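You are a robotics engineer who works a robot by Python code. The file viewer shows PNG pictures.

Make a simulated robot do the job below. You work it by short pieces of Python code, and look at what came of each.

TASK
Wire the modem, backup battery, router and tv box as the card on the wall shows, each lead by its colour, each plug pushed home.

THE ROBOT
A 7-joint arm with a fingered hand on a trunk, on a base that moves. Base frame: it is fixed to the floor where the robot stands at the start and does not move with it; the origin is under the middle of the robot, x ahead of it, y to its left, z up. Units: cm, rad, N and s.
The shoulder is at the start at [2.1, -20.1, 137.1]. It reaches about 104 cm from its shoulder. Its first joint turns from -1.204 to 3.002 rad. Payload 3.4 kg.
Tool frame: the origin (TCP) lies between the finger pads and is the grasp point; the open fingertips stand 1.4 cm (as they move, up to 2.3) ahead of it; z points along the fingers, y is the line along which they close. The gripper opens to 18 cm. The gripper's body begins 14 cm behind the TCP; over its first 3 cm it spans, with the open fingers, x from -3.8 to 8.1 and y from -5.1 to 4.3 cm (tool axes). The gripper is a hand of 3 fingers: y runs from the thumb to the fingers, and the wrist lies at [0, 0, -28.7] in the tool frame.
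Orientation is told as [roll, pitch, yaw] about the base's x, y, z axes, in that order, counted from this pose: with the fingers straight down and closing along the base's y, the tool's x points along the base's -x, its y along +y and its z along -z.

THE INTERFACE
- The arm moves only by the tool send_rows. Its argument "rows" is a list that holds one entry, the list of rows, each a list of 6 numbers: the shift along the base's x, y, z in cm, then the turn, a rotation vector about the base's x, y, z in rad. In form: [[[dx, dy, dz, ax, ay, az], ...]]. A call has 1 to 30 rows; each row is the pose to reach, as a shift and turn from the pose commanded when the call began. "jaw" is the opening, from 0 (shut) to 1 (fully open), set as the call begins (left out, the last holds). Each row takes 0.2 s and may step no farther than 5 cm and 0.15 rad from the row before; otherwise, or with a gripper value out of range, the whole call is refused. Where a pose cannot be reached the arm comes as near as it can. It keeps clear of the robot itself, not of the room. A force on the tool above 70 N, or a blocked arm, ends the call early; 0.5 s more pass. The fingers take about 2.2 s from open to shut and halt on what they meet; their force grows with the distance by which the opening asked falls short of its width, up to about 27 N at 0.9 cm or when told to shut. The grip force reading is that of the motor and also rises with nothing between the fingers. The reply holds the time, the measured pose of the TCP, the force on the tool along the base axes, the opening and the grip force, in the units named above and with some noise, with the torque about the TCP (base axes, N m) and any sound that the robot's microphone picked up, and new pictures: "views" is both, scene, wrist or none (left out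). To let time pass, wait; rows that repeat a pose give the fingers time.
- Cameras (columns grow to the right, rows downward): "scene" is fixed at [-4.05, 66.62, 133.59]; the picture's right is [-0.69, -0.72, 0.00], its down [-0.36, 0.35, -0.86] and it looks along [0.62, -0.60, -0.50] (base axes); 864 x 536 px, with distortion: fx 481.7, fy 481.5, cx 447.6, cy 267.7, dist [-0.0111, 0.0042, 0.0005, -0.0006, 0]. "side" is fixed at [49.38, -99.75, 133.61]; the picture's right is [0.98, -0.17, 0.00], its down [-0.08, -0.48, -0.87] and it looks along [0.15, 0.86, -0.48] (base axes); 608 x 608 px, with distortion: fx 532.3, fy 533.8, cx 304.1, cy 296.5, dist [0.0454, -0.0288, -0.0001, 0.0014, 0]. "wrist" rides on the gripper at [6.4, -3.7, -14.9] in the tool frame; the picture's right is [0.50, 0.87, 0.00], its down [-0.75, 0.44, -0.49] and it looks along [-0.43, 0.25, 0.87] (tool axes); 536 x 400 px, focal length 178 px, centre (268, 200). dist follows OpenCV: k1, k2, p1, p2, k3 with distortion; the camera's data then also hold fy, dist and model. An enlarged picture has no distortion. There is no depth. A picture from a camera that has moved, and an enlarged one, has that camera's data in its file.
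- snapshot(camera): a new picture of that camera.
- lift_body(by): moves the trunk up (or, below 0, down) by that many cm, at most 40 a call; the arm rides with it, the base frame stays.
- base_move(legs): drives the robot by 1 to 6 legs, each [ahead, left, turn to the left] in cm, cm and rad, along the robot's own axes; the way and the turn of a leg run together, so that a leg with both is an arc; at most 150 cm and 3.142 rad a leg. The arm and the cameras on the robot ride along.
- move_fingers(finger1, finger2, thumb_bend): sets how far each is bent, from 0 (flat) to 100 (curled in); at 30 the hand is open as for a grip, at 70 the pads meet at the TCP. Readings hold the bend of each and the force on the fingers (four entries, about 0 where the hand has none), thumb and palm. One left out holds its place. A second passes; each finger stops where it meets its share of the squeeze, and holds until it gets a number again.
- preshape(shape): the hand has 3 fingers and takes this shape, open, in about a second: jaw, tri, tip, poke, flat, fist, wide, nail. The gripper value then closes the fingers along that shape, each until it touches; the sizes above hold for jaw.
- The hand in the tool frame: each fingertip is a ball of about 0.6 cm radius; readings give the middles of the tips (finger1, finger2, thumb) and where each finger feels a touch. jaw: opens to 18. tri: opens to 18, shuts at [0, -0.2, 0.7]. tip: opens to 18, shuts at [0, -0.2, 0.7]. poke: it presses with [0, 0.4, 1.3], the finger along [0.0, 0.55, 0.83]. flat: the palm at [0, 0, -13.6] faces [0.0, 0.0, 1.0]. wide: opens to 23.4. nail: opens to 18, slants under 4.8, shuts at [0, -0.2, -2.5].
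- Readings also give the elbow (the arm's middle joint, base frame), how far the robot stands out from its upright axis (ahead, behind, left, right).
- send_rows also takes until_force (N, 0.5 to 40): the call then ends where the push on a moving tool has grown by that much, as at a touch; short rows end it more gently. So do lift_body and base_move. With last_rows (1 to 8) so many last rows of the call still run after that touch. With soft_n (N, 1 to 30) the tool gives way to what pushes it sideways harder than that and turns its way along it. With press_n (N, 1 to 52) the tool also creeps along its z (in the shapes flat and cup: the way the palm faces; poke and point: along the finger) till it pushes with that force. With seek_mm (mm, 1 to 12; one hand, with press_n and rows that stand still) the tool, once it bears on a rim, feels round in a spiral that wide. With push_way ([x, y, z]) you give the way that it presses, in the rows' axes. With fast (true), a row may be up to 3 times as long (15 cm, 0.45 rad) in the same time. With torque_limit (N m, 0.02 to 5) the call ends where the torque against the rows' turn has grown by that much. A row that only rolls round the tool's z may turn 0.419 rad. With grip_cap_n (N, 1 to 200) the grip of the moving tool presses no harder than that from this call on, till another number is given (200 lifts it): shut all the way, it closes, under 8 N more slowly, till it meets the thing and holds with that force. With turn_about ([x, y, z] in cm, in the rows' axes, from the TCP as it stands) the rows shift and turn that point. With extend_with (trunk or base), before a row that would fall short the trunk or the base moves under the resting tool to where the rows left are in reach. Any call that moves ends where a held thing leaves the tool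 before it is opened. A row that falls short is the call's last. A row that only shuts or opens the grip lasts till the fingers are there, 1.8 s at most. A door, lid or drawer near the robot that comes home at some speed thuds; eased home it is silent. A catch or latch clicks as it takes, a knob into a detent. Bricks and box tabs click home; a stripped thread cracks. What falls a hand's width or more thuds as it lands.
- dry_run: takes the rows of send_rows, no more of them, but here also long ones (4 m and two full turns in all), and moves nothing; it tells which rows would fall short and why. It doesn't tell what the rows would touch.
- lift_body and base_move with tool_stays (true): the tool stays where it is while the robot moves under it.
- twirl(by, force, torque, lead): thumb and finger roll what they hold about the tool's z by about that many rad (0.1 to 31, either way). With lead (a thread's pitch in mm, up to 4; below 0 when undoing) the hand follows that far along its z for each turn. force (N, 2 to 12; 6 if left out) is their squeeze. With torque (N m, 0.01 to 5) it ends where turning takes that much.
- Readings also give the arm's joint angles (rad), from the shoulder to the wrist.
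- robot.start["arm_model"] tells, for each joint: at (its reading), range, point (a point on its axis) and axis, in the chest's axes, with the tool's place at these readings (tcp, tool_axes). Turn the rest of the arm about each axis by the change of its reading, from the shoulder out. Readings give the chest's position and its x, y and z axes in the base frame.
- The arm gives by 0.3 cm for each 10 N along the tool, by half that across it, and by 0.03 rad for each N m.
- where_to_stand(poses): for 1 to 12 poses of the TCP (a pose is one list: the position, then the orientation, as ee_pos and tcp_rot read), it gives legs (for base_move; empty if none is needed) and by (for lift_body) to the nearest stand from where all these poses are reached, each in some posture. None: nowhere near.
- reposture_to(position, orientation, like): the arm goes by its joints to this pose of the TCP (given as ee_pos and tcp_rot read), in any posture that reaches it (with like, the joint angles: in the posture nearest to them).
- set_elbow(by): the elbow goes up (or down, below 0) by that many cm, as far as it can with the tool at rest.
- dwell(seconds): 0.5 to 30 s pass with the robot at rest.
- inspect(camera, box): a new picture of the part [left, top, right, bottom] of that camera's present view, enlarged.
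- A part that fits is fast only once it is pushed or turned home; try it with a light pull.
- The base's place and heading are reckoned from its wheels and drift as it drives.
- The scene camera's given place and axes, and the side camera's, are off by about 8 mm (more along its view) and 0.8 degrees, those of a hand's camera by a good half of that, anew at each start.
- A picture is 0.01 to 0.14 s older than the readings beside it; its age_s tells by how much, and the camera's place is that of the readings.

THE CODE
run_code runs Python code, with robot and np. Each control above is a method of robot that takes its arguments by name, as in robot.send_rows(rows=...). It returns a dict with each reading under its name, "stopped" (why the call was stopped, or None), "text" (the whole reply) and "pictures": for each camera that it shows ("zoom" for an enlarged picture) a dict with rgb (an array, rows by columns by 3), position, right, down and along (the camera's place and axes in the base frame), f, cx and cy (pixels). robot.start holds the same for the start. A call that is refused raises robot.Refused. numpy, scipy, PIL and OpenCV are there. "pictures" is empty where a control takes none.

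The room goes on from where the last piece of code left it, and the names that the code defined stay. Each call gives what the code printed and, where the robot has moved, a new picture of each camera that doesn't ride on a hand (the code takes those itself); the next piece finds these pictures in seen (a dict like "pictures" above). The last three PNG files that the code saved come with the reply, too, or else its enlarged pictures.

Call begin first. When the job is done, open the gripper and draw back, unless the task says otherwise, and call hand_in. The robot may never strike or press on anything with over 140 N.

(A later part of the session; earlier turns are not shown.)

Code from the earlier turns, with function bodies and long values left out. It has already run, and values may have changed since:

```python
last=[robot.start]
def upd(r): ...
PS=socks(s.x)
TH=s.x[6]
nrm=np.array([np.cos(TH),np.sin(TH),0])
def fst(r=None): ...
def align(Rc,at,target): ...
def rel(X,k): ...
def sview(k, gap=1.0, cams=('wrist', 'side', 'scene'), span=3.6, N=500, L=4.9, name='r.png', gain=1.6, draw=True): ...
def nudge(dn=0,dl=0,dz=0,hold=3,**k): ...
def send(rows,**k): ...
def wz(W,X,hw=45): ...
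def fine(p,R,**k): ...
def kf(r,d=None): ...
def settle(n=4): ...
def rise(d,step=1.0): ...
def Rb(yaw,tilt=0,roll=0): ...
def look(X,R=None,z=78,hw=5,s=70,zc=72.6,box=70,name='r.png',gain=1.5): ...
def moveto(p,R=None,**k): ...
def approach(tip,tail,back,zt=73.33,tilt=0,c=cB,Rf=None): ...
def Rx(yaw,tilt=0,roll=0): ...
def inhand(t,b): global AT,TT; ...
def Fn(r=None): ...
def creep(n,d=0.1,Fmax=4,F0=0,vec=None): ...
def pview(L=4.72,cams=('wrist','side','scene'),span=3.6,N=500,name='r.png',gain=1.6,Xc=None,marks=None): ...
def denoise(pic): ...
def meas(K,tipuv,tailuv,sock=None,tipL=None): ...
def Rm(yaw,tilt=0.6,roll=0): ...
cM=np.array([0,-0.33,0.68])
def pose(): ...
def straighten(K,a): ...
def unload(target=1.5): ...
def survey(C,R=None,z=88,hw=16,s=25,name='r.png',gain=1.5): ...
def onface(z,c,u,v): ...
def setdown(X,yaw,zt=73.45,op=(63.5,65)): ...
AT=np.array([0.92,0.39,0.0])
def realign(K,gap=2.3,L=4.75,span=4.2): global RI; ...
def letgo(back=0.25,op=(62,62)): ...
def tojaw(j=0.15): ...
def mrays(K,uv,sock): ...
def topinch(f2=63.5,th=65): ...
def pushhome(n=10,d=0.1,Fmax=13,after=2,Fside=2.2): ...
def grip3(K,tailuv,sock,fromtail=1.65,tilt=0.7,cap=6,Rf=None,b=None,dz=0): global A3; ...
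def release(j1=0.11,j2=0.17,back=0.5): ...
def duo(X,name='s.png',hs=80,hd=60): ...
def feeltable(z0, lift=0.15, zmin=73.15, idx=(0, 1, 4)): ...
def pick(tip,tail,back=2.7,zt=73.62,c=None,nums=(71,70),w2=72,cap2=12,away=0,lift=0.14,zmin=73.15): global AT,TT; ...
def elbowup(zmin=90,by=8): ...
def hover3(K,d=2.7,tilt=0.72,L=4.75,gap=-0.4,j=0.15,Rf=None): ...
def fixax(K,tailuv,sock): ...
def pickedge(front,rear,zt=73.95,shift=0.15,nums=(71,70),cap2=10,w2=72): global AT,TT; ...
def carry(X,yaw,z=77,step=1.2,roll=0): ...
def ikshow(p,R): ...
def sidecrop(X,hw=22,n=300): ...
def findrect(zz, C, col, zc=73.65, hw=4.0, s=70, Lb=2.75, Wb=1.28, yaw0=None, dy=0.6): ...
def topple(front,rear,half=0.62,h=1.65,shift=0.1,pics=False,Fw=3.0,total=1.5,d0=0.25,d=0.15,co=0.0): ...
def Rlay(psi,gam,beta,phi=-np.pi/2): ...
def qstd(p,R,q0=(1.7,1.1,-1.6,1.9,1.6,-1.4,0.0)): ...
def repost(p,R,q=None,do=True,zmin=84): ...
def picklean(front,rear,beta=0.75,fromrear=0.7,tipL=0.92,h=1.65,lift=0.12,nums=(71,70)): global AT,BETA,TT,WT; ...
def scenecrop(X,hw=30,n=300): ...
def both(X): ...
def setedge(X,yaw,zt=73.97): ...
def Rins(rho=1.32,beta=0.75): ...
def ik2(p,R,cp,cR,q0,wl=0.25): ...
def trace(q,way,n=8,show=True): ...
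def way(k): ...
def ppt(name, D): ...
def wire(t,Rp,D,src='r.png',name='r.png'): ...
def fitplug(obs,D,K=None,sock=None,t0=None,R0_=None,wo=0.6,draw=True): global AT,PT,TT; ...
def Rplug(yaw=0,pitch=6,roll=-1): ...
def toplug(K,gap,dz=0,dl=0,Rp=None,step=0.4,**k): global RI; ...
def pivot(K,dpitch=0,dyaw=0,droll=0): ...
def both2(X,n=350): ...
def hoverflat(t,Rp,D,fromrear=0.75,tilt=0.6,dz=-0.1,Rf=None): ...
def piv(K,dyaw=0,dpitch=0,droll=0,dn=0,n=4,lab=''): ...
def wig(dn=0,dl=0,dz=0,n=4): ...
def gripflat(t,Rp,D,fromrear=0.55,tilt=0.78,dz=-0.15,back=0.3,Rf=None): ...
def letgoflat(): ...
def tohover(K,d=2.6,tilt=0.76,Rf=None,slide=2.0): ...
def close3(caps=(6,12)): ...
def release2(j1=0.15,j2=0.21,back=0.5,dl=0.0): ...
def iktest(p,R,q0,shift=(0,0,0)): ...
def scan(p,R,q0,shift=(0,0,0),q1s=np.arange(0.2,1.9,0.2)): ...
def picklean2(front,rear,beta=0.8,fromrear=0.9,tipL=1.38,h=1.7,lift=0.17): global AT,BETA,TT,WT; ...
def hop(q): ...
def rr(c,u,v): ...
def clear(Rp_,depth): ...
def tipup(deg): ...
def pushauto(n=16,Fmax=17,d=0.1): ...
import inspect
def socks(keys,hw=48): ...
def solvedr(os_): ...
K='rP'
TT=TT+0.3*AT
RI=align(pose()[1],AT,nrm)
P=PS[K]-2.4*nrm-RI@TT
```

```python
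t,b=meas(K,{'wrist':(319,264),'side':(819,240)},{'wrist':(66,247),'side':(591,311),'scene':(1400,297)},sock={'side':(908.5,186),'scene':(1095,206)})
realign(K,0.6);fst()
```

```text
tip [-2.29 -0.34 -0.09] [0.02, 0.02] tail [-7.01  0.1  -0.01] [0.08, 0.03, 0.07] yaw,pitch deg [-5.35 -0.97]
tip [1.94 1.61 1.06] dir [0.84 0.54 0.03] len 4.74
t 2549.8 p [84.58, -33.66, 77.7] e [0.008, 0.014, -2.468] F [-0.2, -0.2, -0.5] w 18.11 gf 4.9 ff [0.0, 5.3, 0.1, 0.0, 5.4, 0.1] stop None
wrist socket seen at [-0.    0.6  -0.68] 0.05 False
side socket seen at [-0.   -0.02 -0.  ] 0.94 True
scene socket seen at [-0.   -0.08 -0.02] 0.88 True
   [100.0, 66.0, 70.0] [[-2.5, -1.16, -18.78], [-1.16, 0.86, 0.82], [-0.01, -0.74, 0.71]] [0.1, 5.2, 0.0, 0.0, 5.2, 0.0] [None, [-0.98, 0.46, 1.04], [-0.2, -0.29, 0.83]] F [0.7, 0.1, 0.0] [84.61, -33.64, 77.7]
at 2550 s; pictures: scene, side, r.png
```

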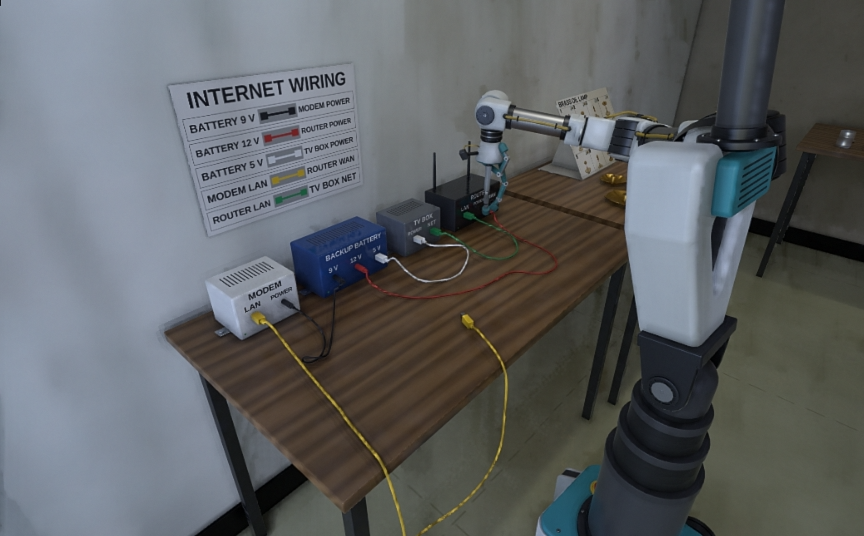

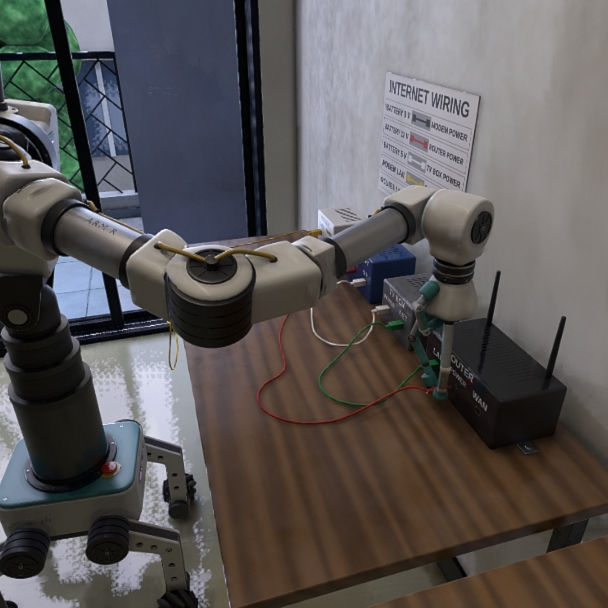

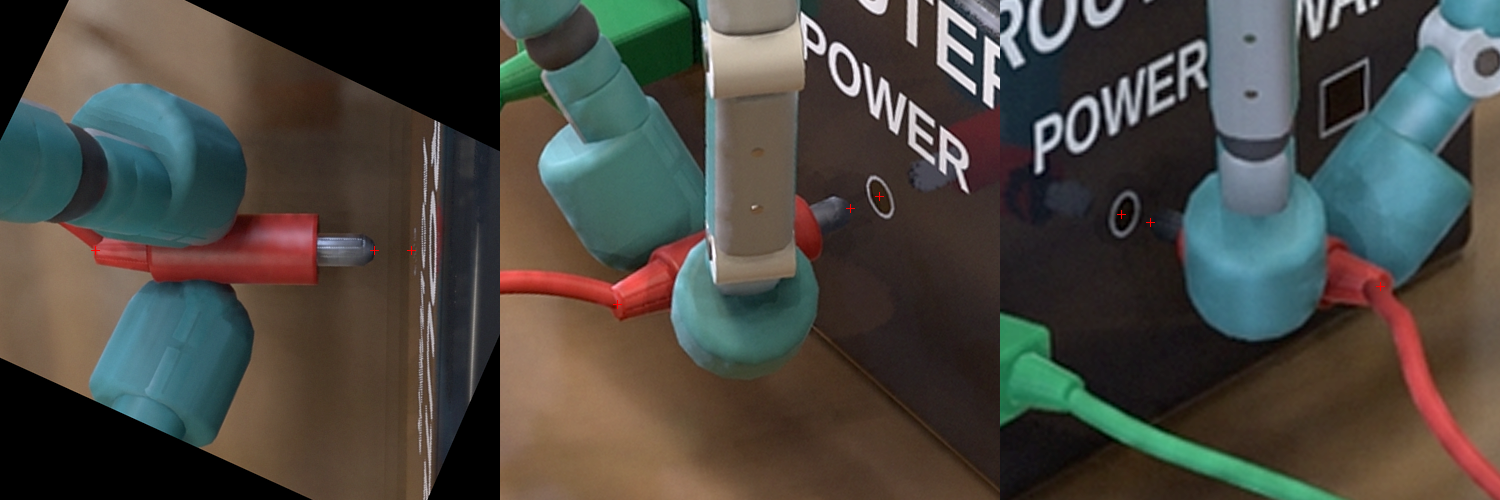

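```python
t,b=meas(K,{'wrist':(375,250),'side':(849,207),'scene':(1152,221)},{'wrist':(96,250),'side':(617,302),'scene':(1381,287)},sock={'side':(880,197),'scene':(1125,214)})
e=rel(t,K);nudge(0.2,-0.7*e[1],-0.8*e[2])
creep(13,0.1,Fmax=4.3)
sview(K,-0.5,L=4.75,span=4.2)
```

```text
tip [-0.6   0.03  0.03] [0.03, 0.03, 0.01] tail [-5.32  0.03  0.02] [0.03, 0.02, 0.03] yaw,pitch deg [-0.1   0.15]
tip [1.92 1.58 1.02] dir [0.84 0.54 0.01] len 4.73
t 2551.2 p [84.69, -33.68, 77.59] e [0.008, 0.014, -2.466] F [-0.8, 0.4, -0.3] w 18.11 gf 5.1 ff [0.0, 5.3, 0.0, 0.1, 5.4, 0.1] stop None
0.1 F [ 0.33  0.36 -0.48] [[-1.16, 0.86, 0.82], [-0.01, -0.74, 0.71]] [0.0, 5.3, 5.3]  
0.2 F [-0.07 -0.04  0.22] [[-1.16, 0.86, 0.82], [-0.01, -0.74, 0.71]] [0.0, 5.4, 5.3]  
0.3 F [ 0.08 -0.17 -0.6 ] [[-1.16, 0.86, 0.82], [-0.01, -0.74, 0.71]] [0.0, 5.1, 5.3]  
0.4 F [-0.04 -0.26 -0.54] [[-1.16, 0.86, 0.82], [-0.01, -0.74, 0.71]] [0.0, 5.3, 5.3]  
0.5 F [ 0.08 -0.13 -0.19] [[-1.16, 0.86, 0.82], [-0.02, -0.49, 0.66]] [0.1, 5.3, 5.1]  
0.6 F [-0.55 -0.12  0.24] [[-1.16, 0.86, 0.82], [-0.01, -0.66, 0.8]] [0.0, 5.3, 5.3]  
0.7 F [-1.18 -0.1  -0.07] [[-1.16, 0.86, 0.82], [-0.01, -0.66, 0.8]] [0.0, 5.1, 5.1]  
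0.8 F [-2.59  0.47  0.41] [[-1.04, 0.76, 0.76], [-0.01, -0.66, 0.8]] [0.0, 5.0, 5.4]  
0.9 F [-2.75  0.29  0.23] [[-1.03, 0.79, 0.87], [-0.01, -0.66, 0.8]] [0.0, 5.0, 5.3]  
1.0 F [-3.35  0.67  0.56] [[-1.12, 0.76, 0.77], [-0.01, -0.66, 0.8]] [0.0, 4.7, 5.3]  
1.1 F [-4.43  1.01  0.2 ] [[-1.27, 0.71, 0.9], [-0.01, -0.66, 0.8]] [0.0, 4.7, 5.4]  
wrist socket seen at [-0.   -0.25 -0.51] 0.15 False
side socket seen at [-0.   -0.01  0.  ] 0.32 False
scene socket seen at [ 0.   -0.6  -0.02] 0.23 False
at 2560 s; pictures: scene, side, r.png
```

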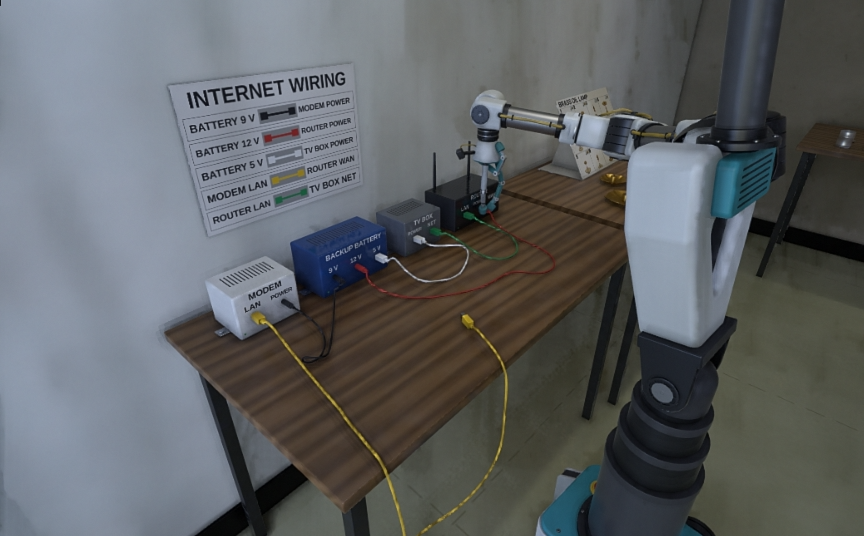

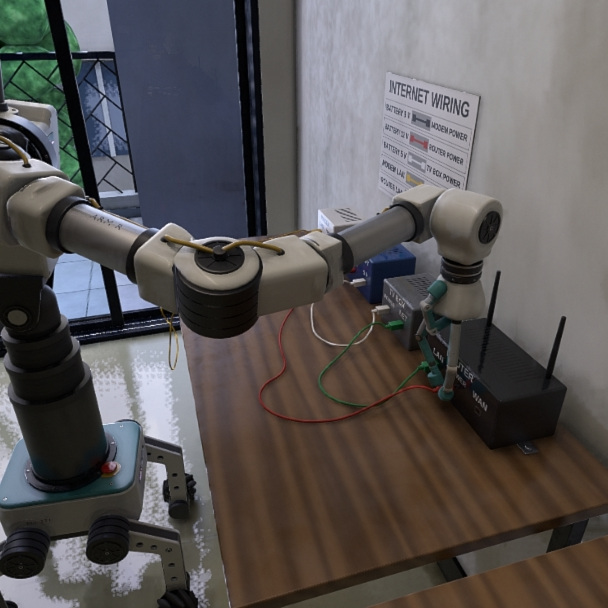

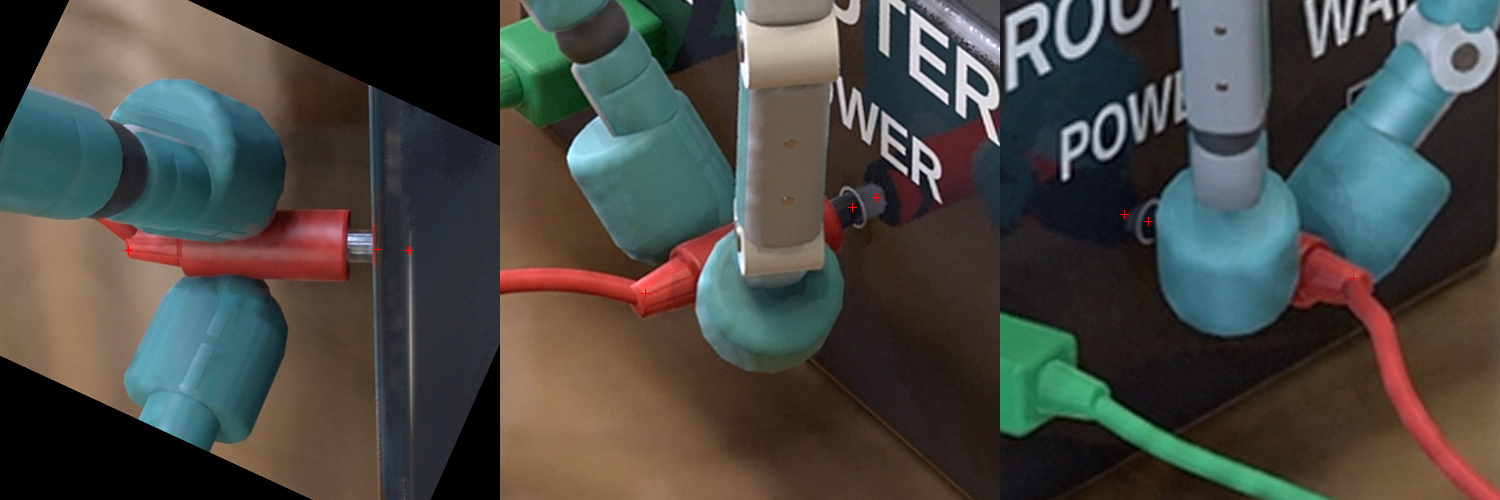

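```python
letgo(0.35)
sview(K,-0.4,L=7,span=6.5)
r=last[0];cp=np.array(r['chest position']);cR=np.array(r['chest axes']).T
for Rf in (Rx,Rm):
    R=Rf(TH,0.7);ikshow(PS[K]-2.7*nrm-R@cM,R)
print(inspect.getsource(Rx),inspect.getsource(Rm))
```

```text
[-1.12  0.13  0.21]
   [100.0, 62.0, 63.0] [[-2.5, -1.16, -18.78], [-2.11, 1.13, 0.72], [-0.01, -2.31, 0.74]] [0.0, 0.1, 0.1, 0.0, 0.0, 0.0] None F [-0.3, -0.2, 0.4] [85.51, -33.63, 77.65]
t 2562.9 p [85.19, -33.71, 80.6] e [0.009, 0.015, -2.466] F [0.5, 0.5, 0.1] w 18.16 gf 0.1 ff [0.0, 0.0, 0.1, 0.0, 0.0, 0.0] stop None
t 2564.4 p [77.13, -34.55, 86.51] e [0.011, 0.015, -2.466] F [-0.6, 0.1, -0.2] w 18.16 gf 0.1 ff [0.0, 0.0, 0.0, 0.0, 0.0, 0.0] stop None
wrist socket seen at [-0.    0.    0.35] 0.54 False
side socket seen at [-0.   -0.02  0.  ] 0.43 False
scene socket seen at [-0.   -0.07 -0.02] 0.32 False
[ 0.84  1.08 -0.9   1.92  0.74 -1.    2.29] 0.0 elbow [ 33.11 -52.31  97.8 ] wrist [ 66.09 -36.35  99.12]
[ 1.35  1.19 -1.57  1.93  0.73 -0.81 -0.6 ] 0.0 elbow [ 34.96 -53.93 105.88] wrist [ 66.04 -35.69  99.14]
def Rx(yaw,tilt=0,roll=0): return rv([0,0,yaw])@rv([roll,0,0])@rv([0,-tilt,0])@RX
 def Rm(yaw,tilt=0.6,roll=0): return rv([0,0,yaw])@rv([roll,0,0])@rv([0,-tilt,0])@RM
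at 2565 s; pictures: scene, side, r.png
```

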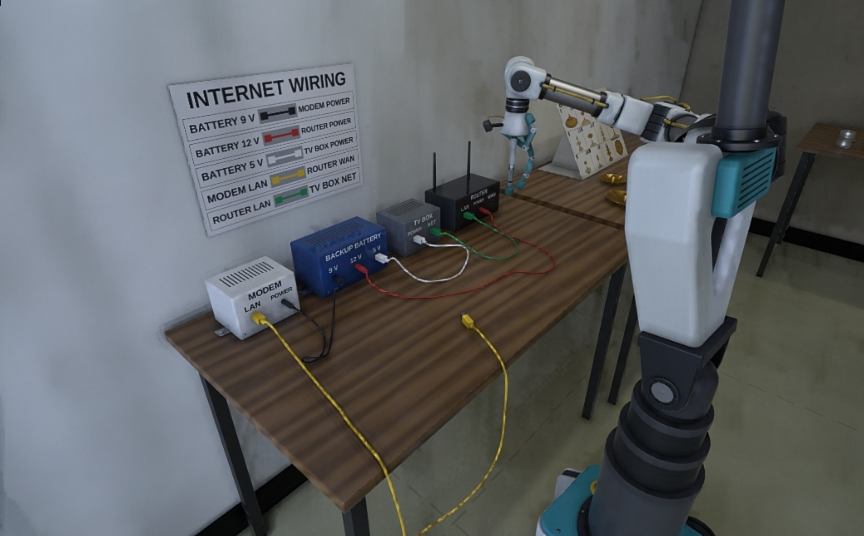

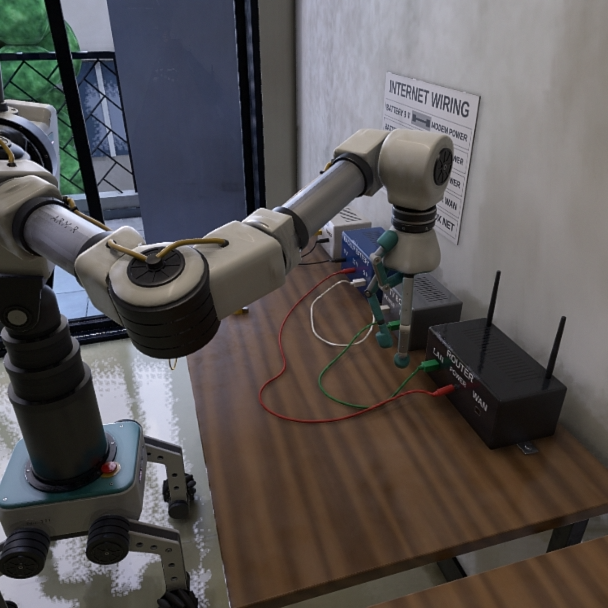

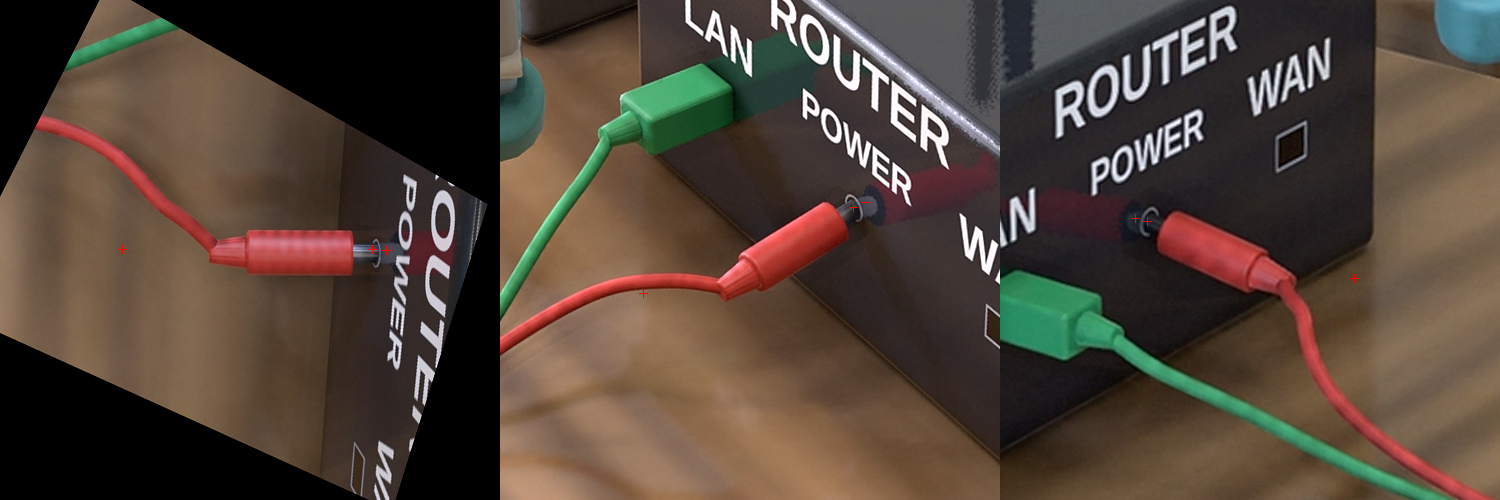

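```python
moveto(pose()[0]+[-1,0,3],None,step=1.5)
hover3(K,tilt=0.62,Rf=Rx)
```

```text
t 2566.0 p [76.13, -34.42, 89.53] e [0.011, 0.015, -2.466] F [-0.3, 0.4, 0.2] w 18.16 gf 0.0 ff [0.0, 0.1, 0.0, 0.0, 0.0, 0.1] stop None
   [64.0, 64.0, 64.0] [[1.72, 0.91, 0.64], [-1.64, 0.98, 0.73], [-0.01, -2.04, 0.69]] [0.1, 0.0, 0.1, 0.0, 0.0, 0.0] None F [0.2, -0.1, -0.4] [76.13, -34.42, 89.52]
t 2572.6 p [79.5, -34.81, 84.11] e [-0.001, 0.62, -3.035] F [-0.4, 0.0, 0.0] w 2.76 gf 0.1 ff [0.0, 0.0, 0.0, 0.1, 0.0, 0.0] stop None
t 2575.4 p [83.86, -34.42, 80.15] e [0.007, 0.62, -3.029] F [0.3, -0.1, 0.7] w 2.76 gf 0.0 ff [0.0, 0.0, 0.0, 0.1, 0.1, 0.0] stop None
[1.082, 1.127, -1.086, 1.95, 0.876, -1.094, 2.318] [34.83, -52.95, 101.92]
wrist socket seen at [ 0.   -0.05 -0.18] 0.49 False
side socket seen at [ 0. -0. -0.] 0.4 False
scene socket seen at [ 0.   -0.06 -0.02] 0.28 False
at 2576 s; pictures: scene, side, r.png
```

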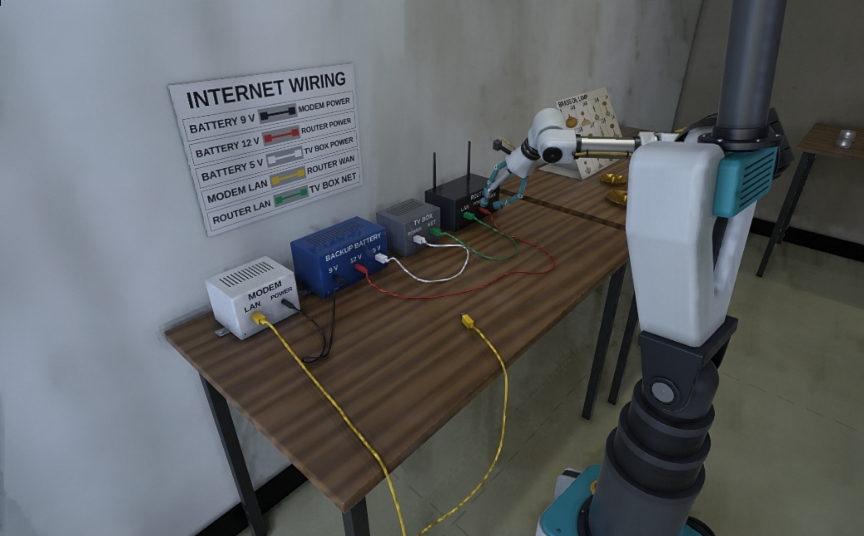

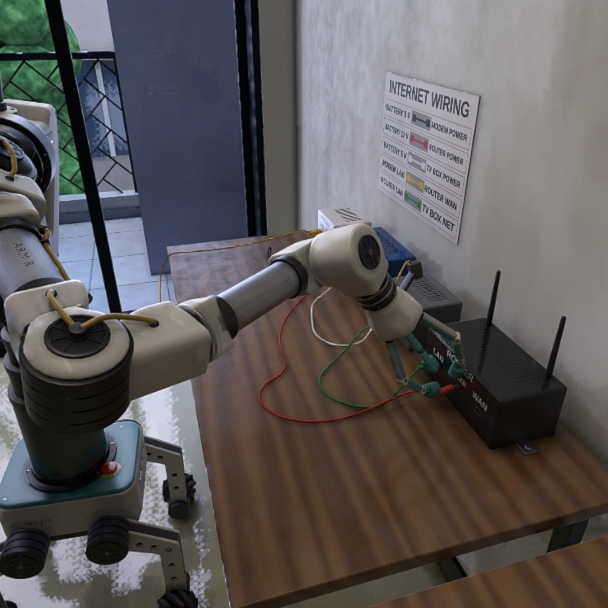

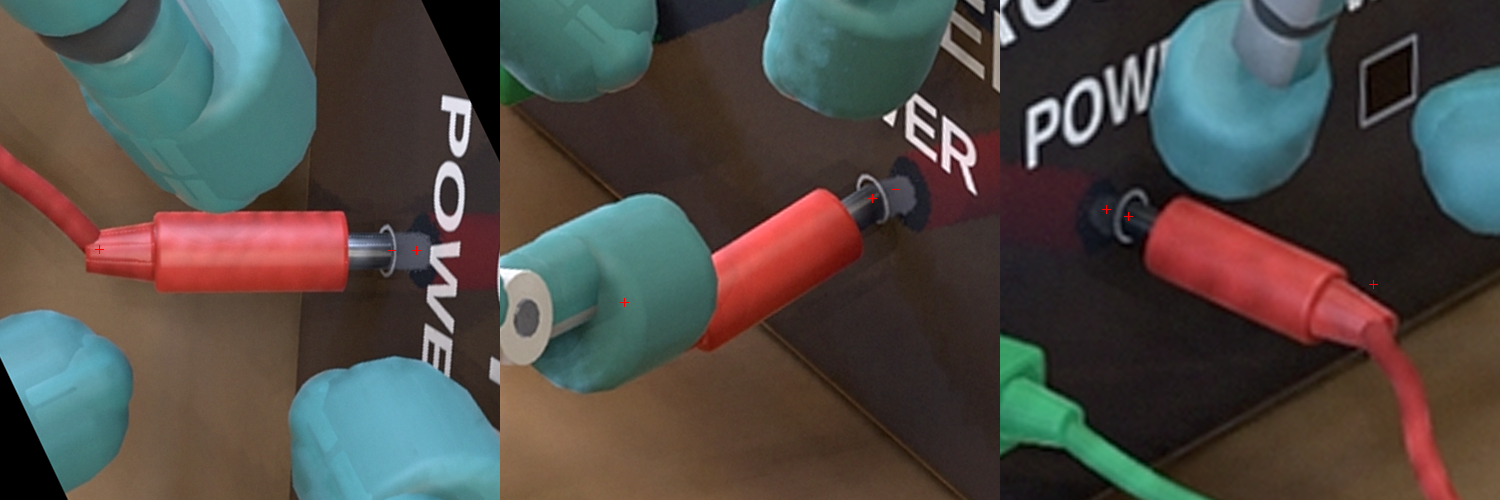

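```python
grip3(K,{'wrist':(86,253),'scene':(1381,335)},{'wrist':(387,251),'scene':(1131,215)},tilt=0.7,cap=0,Rf=Rx,dz=-0.25)
sview(K,-0.4,L=4.75,draw=False)
```

```text
tail [-4.33 -0.18 -0.87] [0.02, 0.02] out 4.42 [ 2.43 11.37]
t 2577.2 p [84.1, -34.52, 78.5] e [0.004, 0.897, -2.992] F [-0.2, 0.5, 0.1] w 2.76 gf 0.1 ff [0.1, 0.0, 0.0, 0.0, 0.1, 0.1] stop None
t 2578.7 p [84.49, -34.58, 76.34] e [0.003, 0.899, -2.99] F [-0.5, 0.3, 0.1] w 2.76 gf 0.1 ff [0.1, 0.0, 0.0, 0.0, 0.0, 0.1] stop None
   [64.0, 64.0, 64.0] [[1.68, 0.95, 0.7], [-1.64, 0.98, 0.73], [-0.01, -2.04, 0.69]] [0.1, 0.0, 0.0, 0.0, 0.0, 0.1] None F [-0.5, 0.3, 0.1] [84.49, -34.58, 76.34]
[29.85, -54.26, 99.35] [0.799, 1.189, -1.068, 1.934, 0.4, -0.668, 2.562]
wrist socket seen at [-0.  0. -0.] 0.3 False
side socket seen at [ 0.   -0.6  -0.51] 0.11 False
scene socket seen at [ 0.   -0.07 -0.02] 0.35 False
at 2579 s; pictures: scene, side, r.png
```

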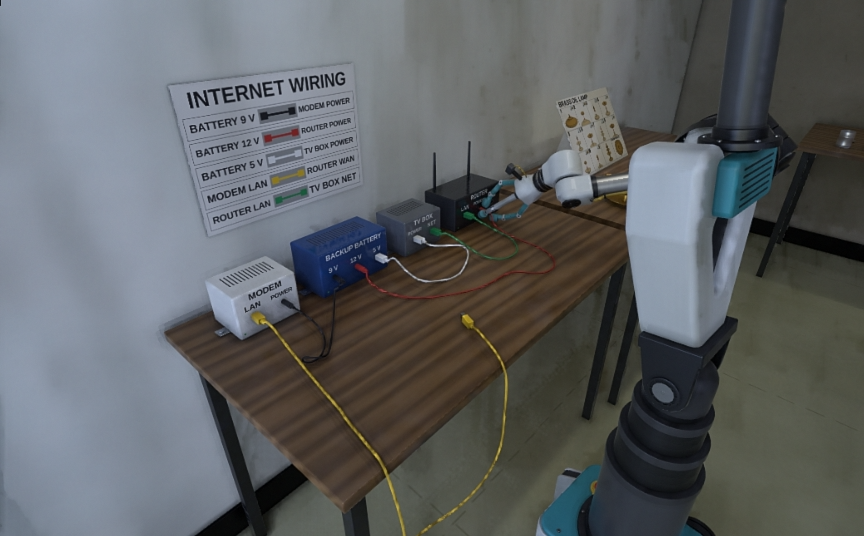

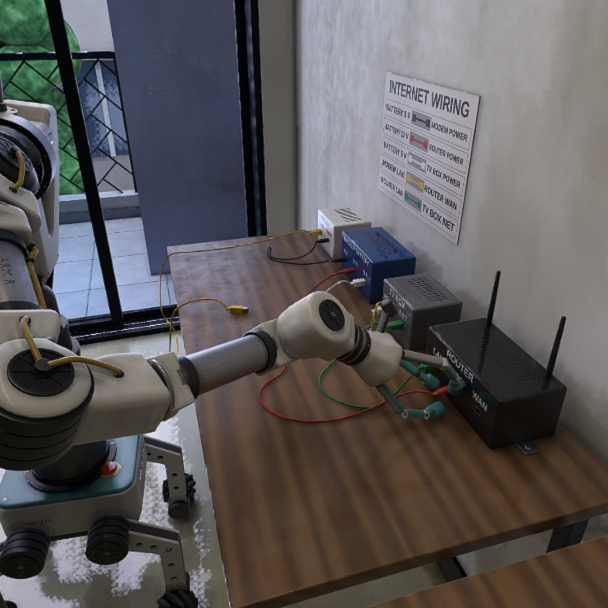

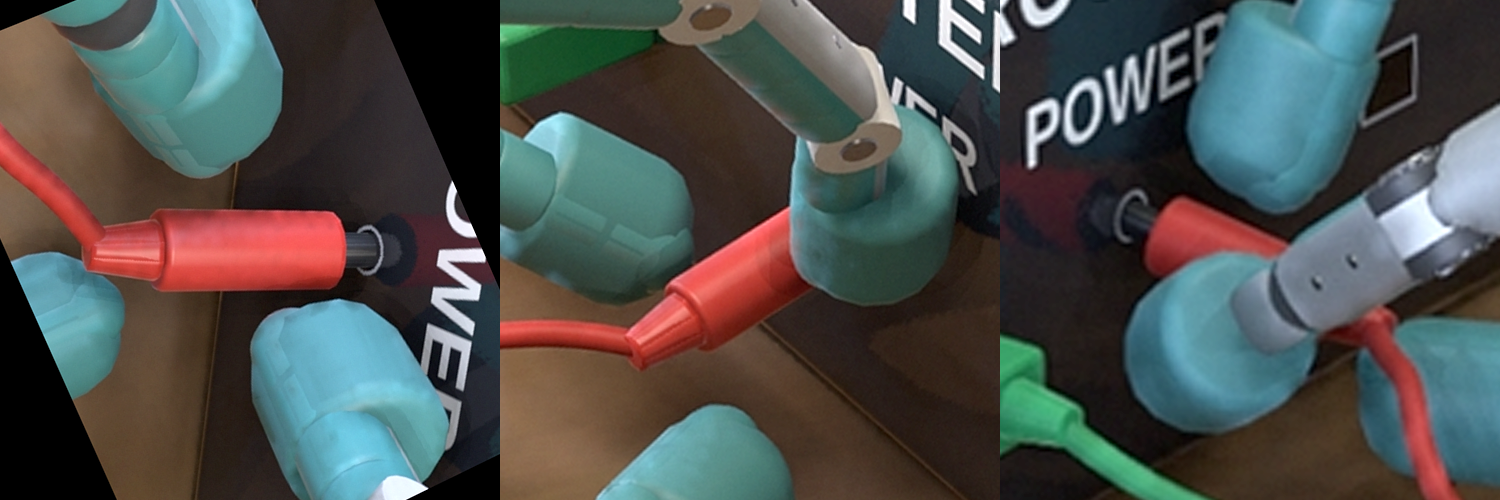

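```python
r=send([[0]*6]*4,jaw=0.0,grip_cap_n=6);upd(robot.dwell(seconds=0.8));fst();print(Fn())
r=send([[0]*6]*4,jaw=0.0,grip_cap_n=12);upd(robot.dwell(seconds=0.8));fst();print(Fn())
sview(K,-0.4,L=4.75,draw=False)
```

```text
[68.0, 69.0, 67.0] [[0.9, 0.57, 0.71], [-0.84, 0.53, 0.71], [0.0, -1.27, 0.67]] [4.2, 2.5, 0.0, 0.0, 5.4, 0.1] [[0.83, 0.25, 0.96], [-0.62, 0.09, 0.5], [-0.03, -0.89, 0.76]] F [-0.4, -0.5, 0.2] [84.5, -34.59, 76.33]
[-0.21 -0.8   0.43]
   [68.0, 69.0, 66.0] [[0.9, 0.57, 0.71], [-0.71, 0.38, 0.71], [0.0, -1.27, 0.67]] [8.0, 5.6, 0.1, 0.1, 9.8, 0.0] [[0.91, 0.16, 0.98], [-0.52, 0.03, 0.41], [0.16, -0.93, 0.58]] F [-0.2, -1.2, 0.4] [84.5, -34.61, 76.36]
[ 0.06 -1.13  1.08]
wrist socket seen at [-0.    0.05  0.01] 0.38 False
side socket seen at [-0.    0.38  0.28] 0.19 False
scene socket seen at [-0.   -0.06 -0.02] 0.35 False
at 2584 s; pictures: scene, side, r.png
```

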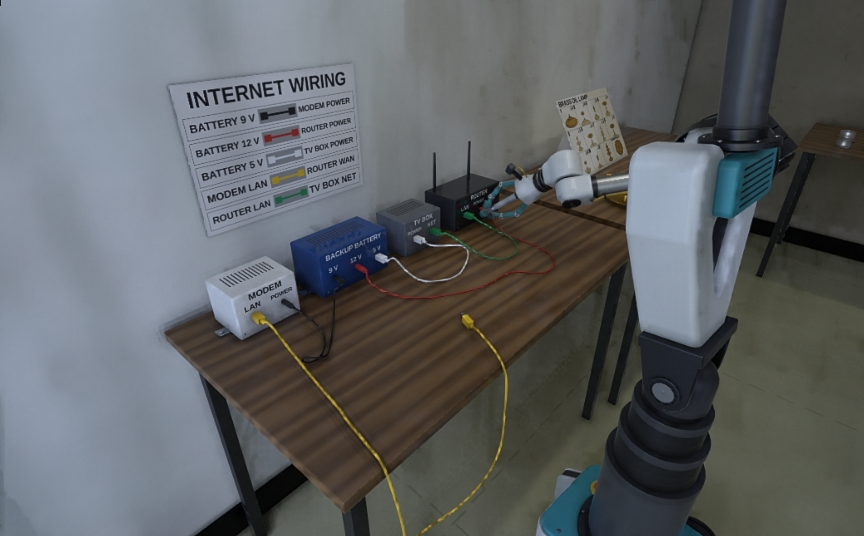

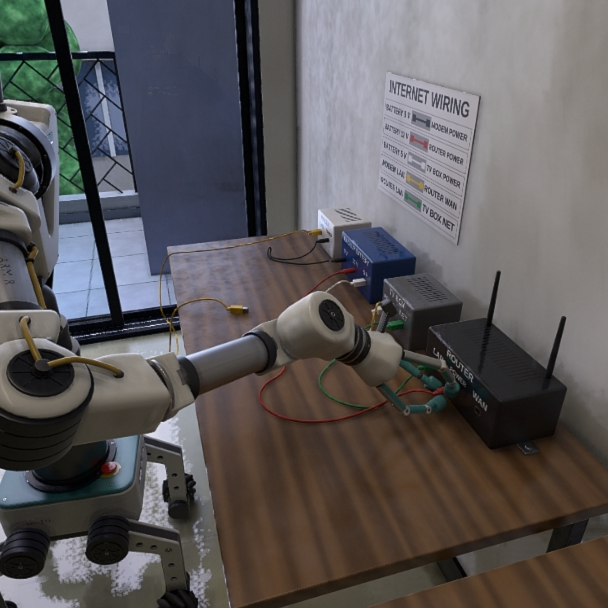

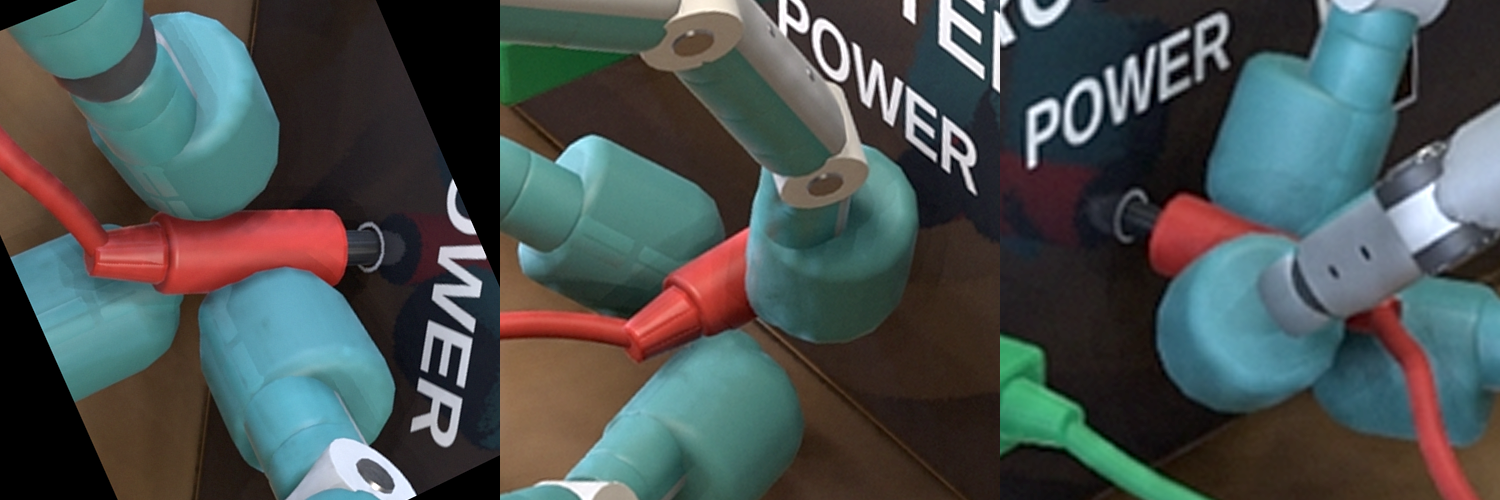

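```python
fixax(K,{'wrist':(93,261),'side':(632,343)},{'wrist':(371,249),'side':(872,198)})
r=send([[0]*6]*4,jaw=0.0,grip_cap_n=18);upd(robot.dwell(seconds=0.8));fst();print(Fn())
sview(K,-0.4,L=4.75)
```

```text
[-4.42 -0.3  -0.53] [0.0, 0.0] [3.82 6.87]
t 2586.1 p [84.29, -34.38, 76.65] e [0.009, 0.777, -3.049] F [-0.5, -2.4, 0.3] w 1.25 gf 12.1 ff [12.2, 7.2, 0.0, 0.1, 13.4, 0.0] stop None
[-0.05 -1.98  1.03]
   [69.0, 70.0, 66.0] [[0.85, 0.61, 0.66], [-0.61, 0.28, 0.55], [-0.01, -1.28, 0.54]] [17.8, 10.4, 0.0, 0.0, 19.3, 0.0] [[0.75, 0.15, 0.84], [-0.41, 0.1, 0.4], [0.05, -0.87, 0.5]] F [0.1, -1.8, 3.2] [84.26, -34.41, 76.66]
[ 0.07 -2.58  1.44]
wrist socket seen at [-0.    0.02  0.04] 0.64 False
side socket seen at [0.   0.36 0.69] 0.24 False
scene socket seen at [-0.   -0.06 -0.02] 0.33 False
at 2589 s; pictures: scene, side, r.png
```

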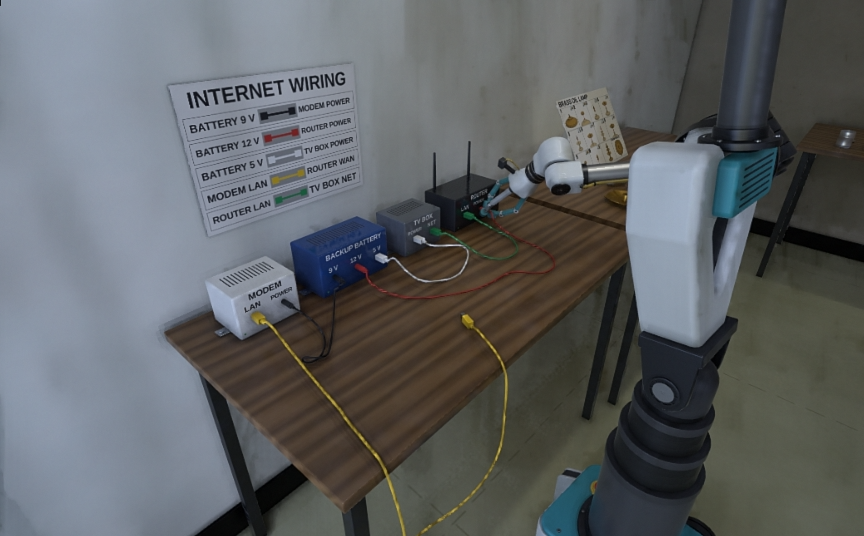

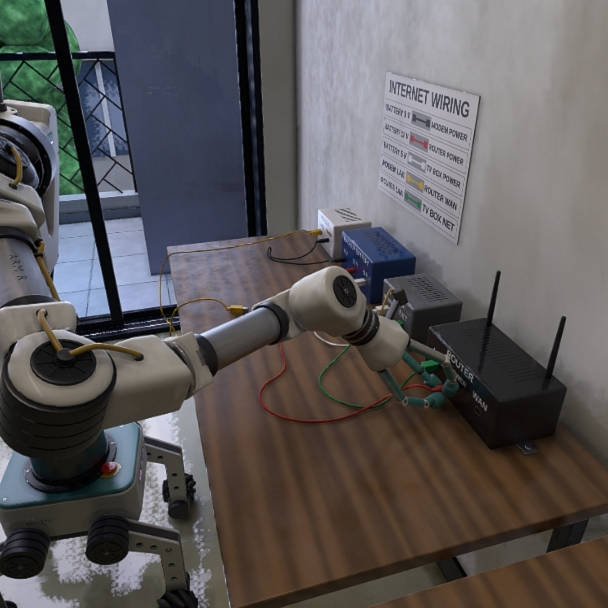

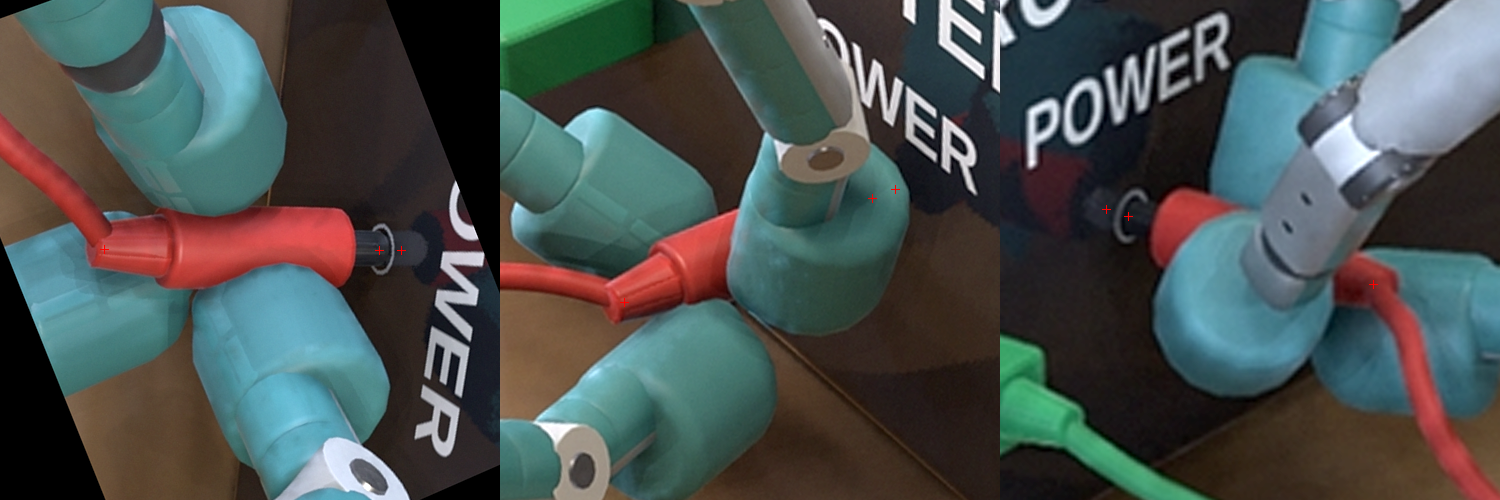

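```python
wig(0,-0.08,0.04)
s=pushhome(15,Fmax=14,Fside=4.5,after=1)
sview(K,-0.9,L=4.75,draw=False)
```

```text
(0, -0.08, 0.04) [-0.67 -2.2   1.1 ] [18.0, 10.1, 20.0]  
0.1 F [-2.32 -1.7   0.97] [[-0.54, 0.13, 0.67], [-0.04, -1.29, 0.69]] [17.5, 10.1, 20.4]  
0.2 F [-3.46 -2.21  1.19] [[-0.61, 0.1, 0.65], [-0.04, -1.29, 0.69]] [17.8, 10.2, 20.6]  
0.3 F [-3.92 -1.88  1.27] [[-0.61, 0.1, 0.65], [-0.04, -1.29, 0.69]] [17.6, 10.2, 20.7]  
0.4 F [-4.24 -2.28  1.12] [[-0.61, 0.1, 0.65], [-0.04, -1.29, 0.69]] [17.7, 10.1, 20.9]  
0.5 F [-4.7  -1.71  1.51] [[-0.61, 0.1, 0.65], [-0.04, -1.29, 0.69]] [17.7, 9.9, 20.9]  
0.6 F [-6.45 -2.16  1.54] [[-0.61, 0.1, 0.65], [-0.04, -1.29, 0.69]] [18.0, 10.4, 21.5]  
0.7 F [-7.51 -1.85  1.09] [[-0.61, 0.1, 0.65], [-0.04, -1.29, 0.69]] [18.0, 10.3, 21.6]  
0.8 F [-8.51 -1.49  0.94] [[-0.61, 0.1, 0.65], [-0.04, -1.29, 0.69]] [18.4, 10.3, 21.7]  
0.9 F [-10.33  -1.61   0.61] [[-0.61, 0.1, 0.65], [-0.04, -1.29, 0.69]] [18.6, 10.2, 22.0]  
1.0 F [-10.25  -1.66   0.55] [[-0.61, 0.1, 0.65], [-0.04, -1.29, 0.69]] [18.5, 10.1, 21.9]  
1.1 F [-8.38 -1.15  0.53] [[-0.61, 0.1, 0.65], [-0.04, -1.29, 0.69]] [18.7, 10.2, 21.6]  
1.2 F [-8.59 -1.13  1.07] [[-0.61, 0.1, 0.65], [-0.04, -1.29, 0.69]] [19.0, 10.3, 21.6]  ['heard: snap']
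1.3 F [-7.72 -1.67  1.22] [[-0.61, 0.1, 0.65], [-0.04, -1.29, 0.69]] [18.6, 10.4, 21.6]  
wrist socket seen at [ 0.   -0.21  0.54] 0.07 False
side socket seen at [-0.    0.6   0.52] 0.19 False
scene socket seen at [ 0.   -0.33 -0.64] 0.21 False
at 2600 s; pictures: scene, side, r.png
```

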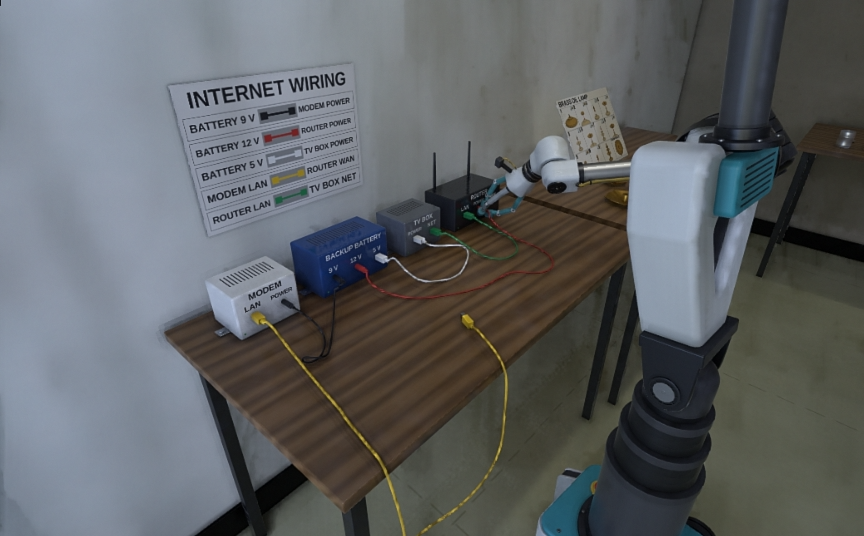

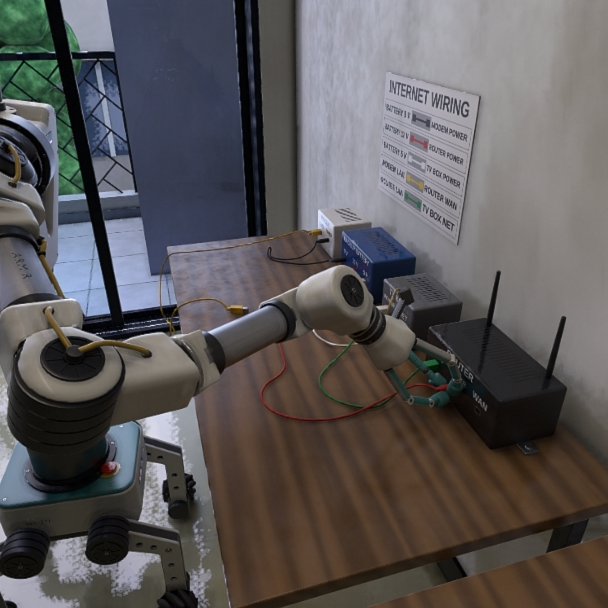

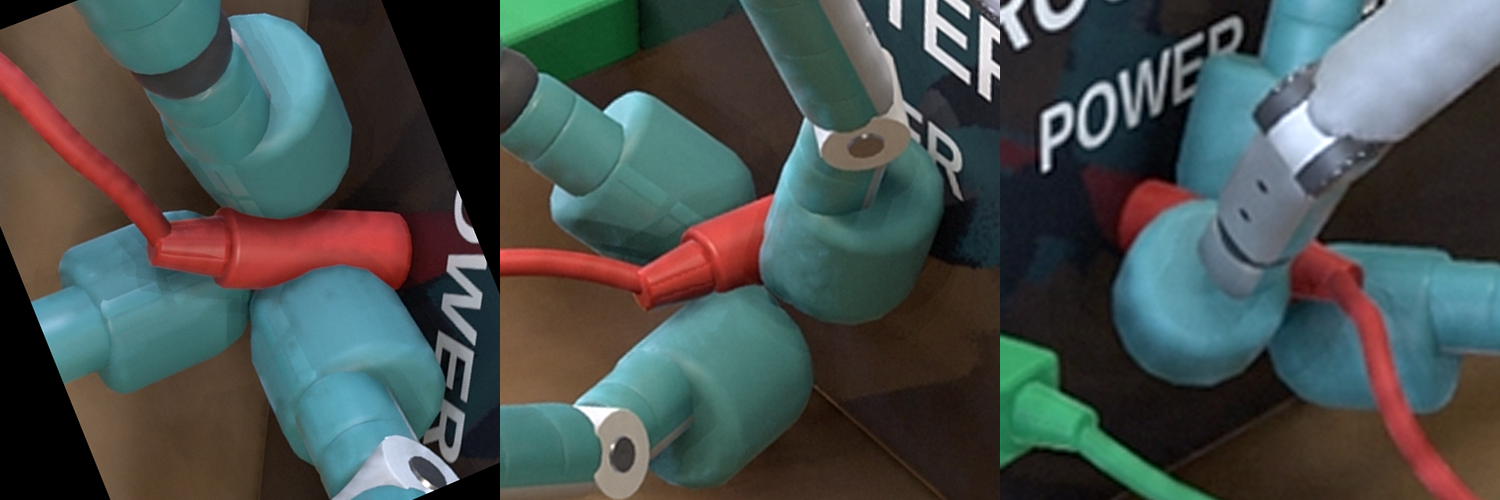

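```python
pushhome(2,Fmax=10,Fside=4.5)
unload(1.0);release()
sview(K,-0.9,L=4.75,draw=False)
```

```text
0.1 F [-10.54  -1.81   1.56] [[-0.61, 0.1, 0.65], [-0.04, -1.29, 0.69]] [18.9, 10.4, 21.5]  
backed 0.7 [ 2.28 -2.92  0.07] None
   [68.0, 69.0, 66.0] [[0.97, 0.68, 0.58], [-0.87, 0.37, 0.62], [-0.04, -1.29, 0.69]] [1.5, 0.3, 0.0, 0.0, 2.0, 0.0] [[0.86, 0.22, 0.69], None, [0.09, -0.85, 0.52]] F [-0.9, 0.2, -0.5] [85.16, -34.31, 76.66]
t 2608.8 p [84.74, -34.42, 76.63] e [0.008, 0.773, -3.047] F [1.5, 0.7, -0.8] w 1.65 gf 0.1 ff [2.3, 0.1, 0.0, 0.0, 2.4, 0.0] stop None
   [63.0, 63.0, 63.0] [[2.01, 1.13, 0.77], [-1.93, 1.14, 0.75], [-0.02, -2.15, 0.72]] [0.1, 0.0, 0.1, 0.0, 0.1, 0.0] None F [0.8, 0.4, 1.0] [84.63, -34.45, 76.75]
t 2611.8 p [84.36, -34.53, 79.5] e [0.009, 0.772, -3.044] F [0.7, 0.4, 0.5] w 3.14 gf 0.1 ff [0.0, 0.0, 0.0, 0.1, 0.0, 0.1] stop None
t 2612.9 p [80.24, -34.95, 83.49] e [0.009, 0.777, -3.045] F [0.6, 0.2, -0.9] w 3.14 gf 0.1 ff [0.0, 0.0, 0.0, 0.0, 0.1, 0.0] stop None
wrist socket seen at [0.   0.04 0.04] 0.28 False
side socket seen at [ 0.    0.33 -0.02] 0.23 False
scene socket seen at [-0.   -0.13  0.17] 0.27 False
at 2613 s; pictures: scene, side, r.png
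```

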